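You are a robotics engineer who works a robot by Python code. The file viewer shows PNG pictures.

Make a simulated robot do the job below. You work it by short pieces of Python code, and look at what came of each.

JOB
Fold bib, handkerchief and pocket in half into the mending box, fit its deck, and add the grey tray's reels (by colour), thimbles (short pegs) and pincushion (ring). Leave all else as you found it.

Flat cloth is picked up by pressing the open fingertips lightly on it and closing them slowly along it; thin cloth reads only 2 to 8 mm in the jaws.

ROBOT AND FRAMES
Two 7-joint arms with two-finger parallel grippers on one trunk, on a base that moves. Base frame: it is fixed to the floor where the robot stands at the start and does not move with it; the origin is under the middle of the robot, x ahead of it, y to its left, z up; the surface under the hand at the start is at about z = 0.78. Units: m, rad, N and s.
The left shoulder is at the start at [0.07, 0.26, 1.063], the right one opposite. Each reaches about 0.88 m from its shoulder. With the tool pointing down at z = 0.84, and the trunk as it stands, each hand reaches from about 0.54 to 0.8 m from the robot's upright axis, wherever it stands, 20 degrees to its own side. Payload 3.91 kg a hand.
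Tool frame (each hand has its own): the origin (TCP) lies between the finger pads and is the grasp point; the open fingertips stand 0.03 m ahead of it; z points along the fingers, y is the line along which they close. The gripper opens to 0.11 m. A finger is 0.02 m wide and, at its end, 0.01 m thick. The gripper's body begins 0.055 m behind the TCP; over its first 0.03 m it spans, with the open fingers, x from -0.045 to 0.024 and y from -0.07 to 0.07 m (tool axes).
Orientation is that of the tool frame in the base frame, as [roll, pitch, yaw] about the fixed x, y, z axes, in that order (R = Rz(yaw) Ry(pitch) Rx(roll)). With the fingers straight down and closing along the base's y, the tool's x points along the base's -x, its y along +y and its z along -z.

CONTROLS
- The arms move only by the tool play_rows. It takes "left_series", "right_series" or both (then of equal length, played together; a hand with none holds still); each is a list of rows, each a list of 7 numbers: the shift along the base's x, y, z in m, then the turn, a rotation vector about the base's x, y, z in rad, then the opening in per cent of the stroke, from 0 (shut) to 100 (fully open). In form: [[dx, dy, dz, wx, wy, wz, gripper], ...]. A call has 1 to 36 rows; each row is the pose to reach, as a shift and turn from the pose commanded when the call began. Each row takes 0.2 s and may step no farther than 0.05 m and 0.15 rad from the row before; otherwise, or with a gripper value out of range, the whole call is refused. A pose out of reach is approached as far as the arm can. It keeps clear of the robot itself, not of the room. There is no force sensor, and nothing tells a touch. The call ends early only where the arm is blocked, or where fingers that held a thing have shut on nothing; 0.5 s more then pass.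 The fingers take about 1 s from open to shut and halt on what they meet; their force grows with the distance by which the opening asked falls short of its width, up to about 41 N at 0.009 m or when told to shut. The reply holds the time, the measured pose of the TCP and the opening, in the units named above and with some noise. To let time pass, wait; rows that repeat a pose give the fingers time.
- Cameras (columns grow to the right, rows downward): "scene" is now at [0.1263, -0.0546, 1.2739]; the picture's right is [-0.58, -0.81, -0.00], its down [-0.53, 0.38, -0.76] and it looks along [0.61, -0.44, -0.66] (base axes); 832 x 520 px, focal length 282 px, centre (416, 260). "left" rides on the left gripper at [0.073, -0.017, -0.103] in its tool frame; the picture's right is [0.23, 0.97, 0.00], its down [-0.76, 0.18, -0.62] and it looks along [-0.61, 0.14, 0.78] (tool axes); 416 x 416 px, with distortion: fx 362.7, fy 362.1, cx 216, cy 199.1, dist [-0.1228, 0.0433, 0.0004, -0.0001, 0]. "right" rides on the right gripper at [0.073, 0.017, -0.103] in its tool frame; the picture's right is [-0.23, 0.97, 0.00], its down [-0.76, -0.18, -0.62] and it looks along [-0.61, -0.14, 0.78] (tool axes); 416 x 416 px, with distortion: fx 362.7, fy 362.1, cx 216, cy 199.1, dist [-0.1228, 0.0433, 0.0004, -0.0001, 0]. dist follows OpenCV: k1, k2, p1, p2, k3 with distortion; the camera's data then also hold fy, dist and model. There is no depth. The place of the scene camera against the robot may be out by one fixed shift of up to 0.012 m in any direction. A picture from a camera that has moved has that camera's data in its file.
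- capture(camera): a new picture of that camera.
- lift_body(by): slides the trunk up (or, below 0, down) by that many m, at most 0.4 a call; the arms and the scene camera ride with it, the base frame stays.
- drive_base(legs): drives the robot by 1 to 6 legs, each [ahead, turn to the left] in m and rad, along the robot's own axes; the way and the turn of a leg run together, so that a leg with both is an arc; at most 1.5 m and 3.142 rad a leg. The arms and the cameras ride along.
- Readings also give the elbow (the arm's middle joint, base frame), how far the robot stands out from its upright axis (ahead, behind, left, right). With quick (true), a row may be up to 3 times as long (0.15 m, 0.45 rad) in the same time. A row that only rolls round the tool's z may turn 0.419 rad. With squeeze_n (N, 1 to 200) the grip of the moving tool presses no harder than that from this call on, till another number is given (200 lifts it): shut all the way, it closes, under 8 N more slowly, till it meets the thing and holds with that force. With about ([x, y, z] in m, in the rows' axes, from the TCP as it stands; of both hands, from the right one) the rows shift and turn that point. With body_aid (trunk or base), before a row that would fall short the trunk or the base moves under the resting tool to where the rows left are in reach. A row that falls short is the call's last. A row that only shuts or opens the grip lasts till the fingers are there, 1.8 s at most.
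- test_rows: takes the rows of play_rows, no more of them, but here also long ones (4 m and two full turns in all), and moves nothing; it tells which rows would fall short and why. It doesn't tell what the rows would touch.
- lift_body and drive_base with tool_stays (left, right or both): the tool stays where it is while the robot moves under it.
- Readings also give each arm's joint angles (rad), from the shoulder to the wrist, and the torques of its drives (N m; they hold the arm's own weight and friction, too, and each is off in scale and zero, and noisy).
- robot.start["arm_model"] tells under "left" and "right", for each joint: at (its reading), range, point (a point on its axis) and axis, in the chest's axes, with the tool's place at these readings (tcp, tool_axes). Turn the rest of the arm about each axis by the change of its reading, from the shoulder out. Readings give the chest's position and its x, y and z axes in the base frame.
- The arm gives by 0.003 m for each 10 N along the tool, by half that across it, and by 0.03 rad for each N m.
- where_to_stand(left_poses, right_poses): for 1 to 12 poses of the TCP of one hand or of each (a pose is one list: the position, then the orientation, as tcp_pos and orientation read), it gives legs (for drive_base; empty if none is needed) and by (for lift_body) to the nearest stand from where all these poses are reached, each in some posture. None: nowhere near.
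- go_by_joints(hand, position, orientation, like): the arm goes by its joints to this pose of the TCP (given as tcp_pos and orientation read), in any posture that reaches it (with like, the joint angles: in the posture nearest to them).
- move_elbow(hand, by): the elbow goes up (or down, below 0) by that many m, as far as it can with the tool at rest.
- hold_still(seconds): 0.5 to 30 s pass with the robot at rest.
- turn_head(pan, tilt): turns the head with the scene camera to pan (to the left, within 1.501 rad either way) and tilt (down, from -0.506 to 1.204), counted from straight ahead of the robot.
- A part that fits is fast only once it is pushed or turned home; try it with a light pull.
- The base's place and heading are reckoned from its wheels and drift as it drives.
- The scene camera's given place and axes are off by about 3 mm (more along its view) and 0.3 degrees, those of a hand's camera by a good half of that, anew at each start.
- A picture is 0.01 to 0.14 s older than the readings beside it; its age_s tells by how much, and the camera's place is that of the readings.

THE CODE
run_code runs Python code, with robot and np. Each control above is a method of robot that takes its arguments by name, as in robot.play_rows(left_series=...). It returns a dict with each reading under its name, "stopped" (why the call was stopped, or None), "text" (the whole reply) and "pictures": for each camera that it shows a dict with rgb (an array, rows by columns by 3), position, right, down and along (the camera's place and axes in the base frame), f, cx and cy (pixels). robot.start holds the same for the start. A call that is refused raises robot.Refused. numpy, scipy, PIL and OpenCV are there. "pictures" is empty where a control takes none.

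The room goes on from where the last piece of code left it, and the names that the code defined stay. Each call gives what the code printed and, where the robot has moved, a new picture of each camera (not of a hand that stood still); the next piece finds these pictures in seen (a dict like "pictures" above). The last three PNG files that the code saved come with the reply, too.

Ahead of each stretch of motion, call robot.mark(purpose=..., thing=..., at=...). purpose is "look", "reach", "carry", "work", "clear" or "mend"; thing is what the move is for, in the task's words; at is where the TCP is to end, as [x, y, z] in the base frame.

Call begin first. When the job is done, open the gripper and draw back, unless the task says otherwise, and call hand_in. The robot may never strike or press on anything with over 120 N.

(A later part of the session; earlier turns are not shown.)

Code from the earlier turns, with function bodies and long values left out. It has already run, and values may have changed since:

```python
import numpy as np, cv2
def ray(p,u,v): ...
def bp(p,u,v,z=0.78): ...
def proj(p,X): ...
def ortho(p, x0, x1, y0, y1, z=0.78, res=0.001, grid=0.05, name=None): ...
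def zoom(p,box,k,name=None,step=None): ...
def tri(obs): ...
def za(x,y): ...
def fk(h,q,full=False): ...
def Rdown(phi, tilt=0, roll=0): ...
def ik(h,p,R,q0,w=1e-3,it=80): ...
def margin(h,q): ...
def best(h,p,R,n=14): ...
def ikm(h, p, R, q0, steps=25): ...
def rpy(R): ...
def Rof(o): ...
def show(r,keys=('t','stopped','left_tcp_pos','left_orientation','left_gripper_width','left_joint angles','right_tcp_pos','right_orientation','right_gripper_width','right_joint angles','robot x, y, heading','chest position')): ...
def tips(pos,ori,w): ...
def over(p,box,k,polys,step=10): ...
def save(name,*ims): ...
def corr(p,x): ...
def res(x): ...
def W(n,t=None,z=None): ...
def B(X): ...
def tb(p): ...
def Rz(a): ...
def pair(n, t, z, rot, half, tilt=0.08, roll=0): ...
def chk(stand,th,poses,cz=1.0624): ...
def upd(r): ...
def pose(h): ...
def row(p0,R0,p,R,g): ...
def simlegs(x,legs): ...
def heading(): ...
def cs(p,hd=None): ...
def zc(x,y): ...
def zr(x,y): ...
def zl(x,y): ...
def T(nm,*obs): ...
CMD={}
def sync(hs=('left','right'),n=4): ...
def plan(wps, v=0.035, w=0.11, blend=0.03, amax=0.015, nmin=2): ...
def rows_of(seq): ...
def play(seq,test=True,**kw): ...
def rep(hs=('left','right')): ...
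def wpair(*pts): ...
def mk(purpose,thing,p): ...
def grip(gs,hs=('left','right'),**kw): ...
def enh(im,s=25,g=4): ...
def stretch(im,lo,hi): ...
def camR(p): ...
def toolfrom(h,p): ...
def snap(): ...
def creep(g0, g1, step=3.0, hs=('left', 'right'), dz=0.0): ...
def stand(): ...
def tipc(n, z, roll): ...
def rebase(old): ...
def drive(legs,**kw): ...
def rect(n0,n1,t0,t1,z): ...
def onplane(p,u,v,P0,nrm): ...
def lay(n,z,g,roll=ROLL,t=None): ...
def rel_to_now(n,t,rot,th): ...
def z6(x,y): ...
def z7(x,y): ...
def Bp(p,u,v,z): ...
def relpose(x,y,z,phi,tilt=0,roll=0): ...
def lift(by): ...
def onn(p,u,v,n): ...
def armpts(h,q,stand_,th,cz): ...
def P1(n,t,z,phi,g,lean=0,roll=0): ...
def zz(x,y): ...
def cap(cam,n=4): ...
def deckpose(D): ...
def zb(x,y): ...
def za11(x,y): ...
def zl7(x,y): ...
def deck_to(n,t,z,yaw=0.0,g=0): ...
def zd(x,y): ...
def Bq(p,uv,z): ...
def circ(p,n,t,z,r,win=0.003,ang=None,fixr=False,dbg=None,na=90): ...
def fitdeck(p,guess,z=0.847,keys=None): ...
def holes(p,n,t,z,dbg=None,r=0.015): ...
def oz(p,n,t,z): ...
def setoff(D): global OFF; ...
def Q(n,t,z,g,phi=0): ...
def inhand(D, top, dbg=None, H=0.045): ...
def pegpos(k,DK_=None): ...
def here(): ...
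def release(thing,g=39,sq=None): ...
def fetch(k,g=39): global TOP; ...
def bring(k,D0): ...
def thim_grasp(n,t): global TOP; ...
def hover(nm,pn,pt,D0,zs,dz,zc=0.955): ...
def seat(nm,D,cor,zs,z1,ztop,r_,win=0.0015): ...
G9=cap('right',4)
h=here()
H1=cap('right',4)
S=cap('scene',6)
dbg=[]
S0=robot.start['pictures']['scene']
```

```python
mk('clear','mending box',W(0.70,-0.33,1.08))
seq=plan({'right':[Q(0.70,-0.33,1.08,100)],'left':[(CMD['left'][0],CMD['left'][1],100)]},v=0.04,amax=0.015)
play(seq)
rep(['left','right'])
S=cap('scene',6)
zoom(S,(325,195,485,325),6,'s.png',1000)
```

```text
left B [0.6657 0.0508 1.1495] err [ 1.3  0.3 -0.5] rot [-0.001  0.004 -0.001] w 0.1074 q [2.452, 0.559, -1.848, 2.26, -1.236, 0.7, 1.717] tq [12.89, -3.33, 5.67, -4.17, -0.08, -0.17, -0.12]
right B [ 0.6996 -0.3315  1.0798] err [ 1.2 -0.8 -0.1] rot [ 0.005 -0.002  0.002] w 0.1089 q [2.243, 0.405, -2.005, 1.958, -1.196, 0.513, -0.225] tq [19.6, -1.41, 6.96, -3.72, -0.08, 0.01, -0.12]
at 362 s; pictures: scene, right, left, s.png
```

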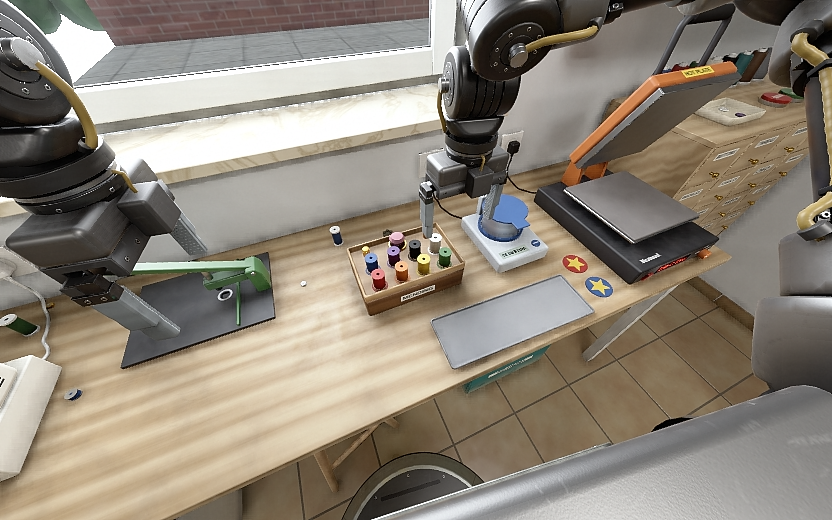

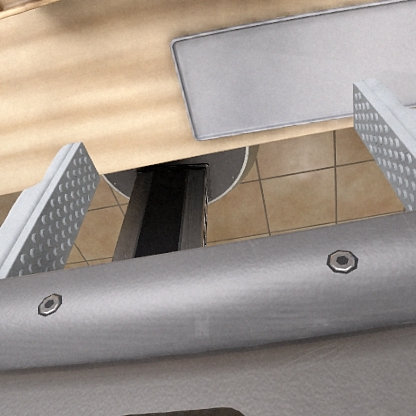

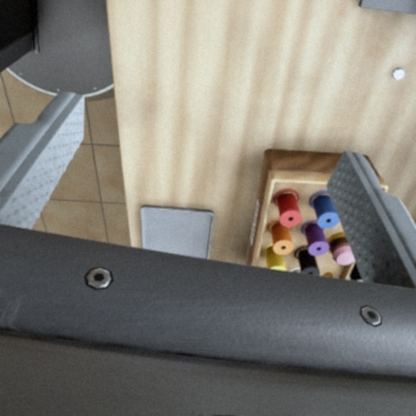

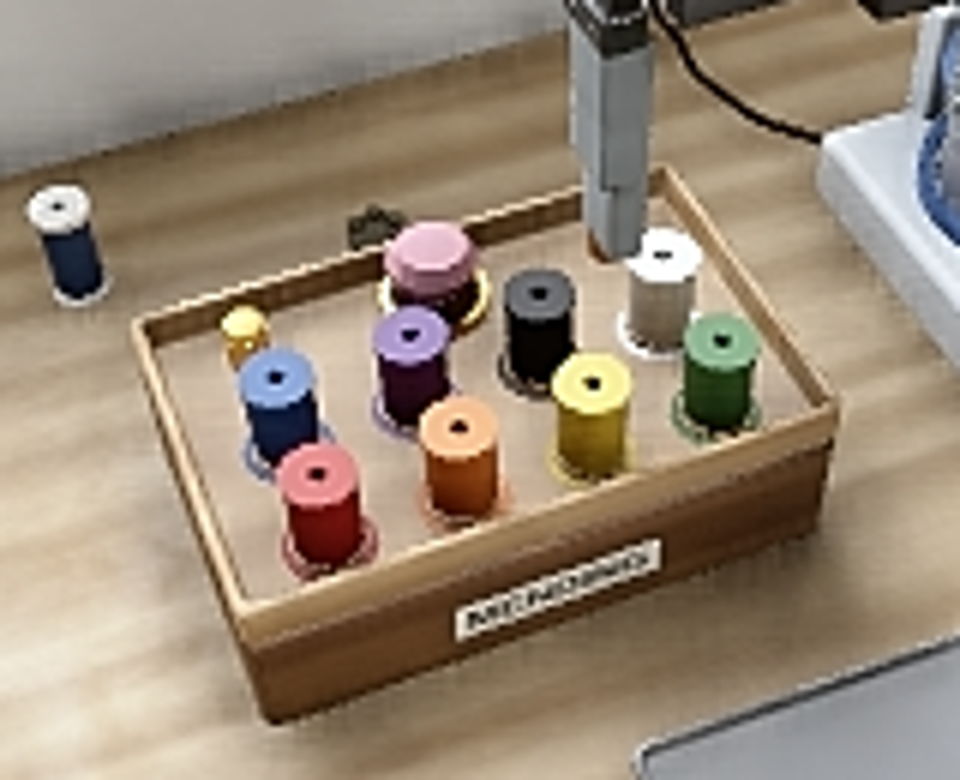

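Request:
hand_in()

```text
Handed in.
```

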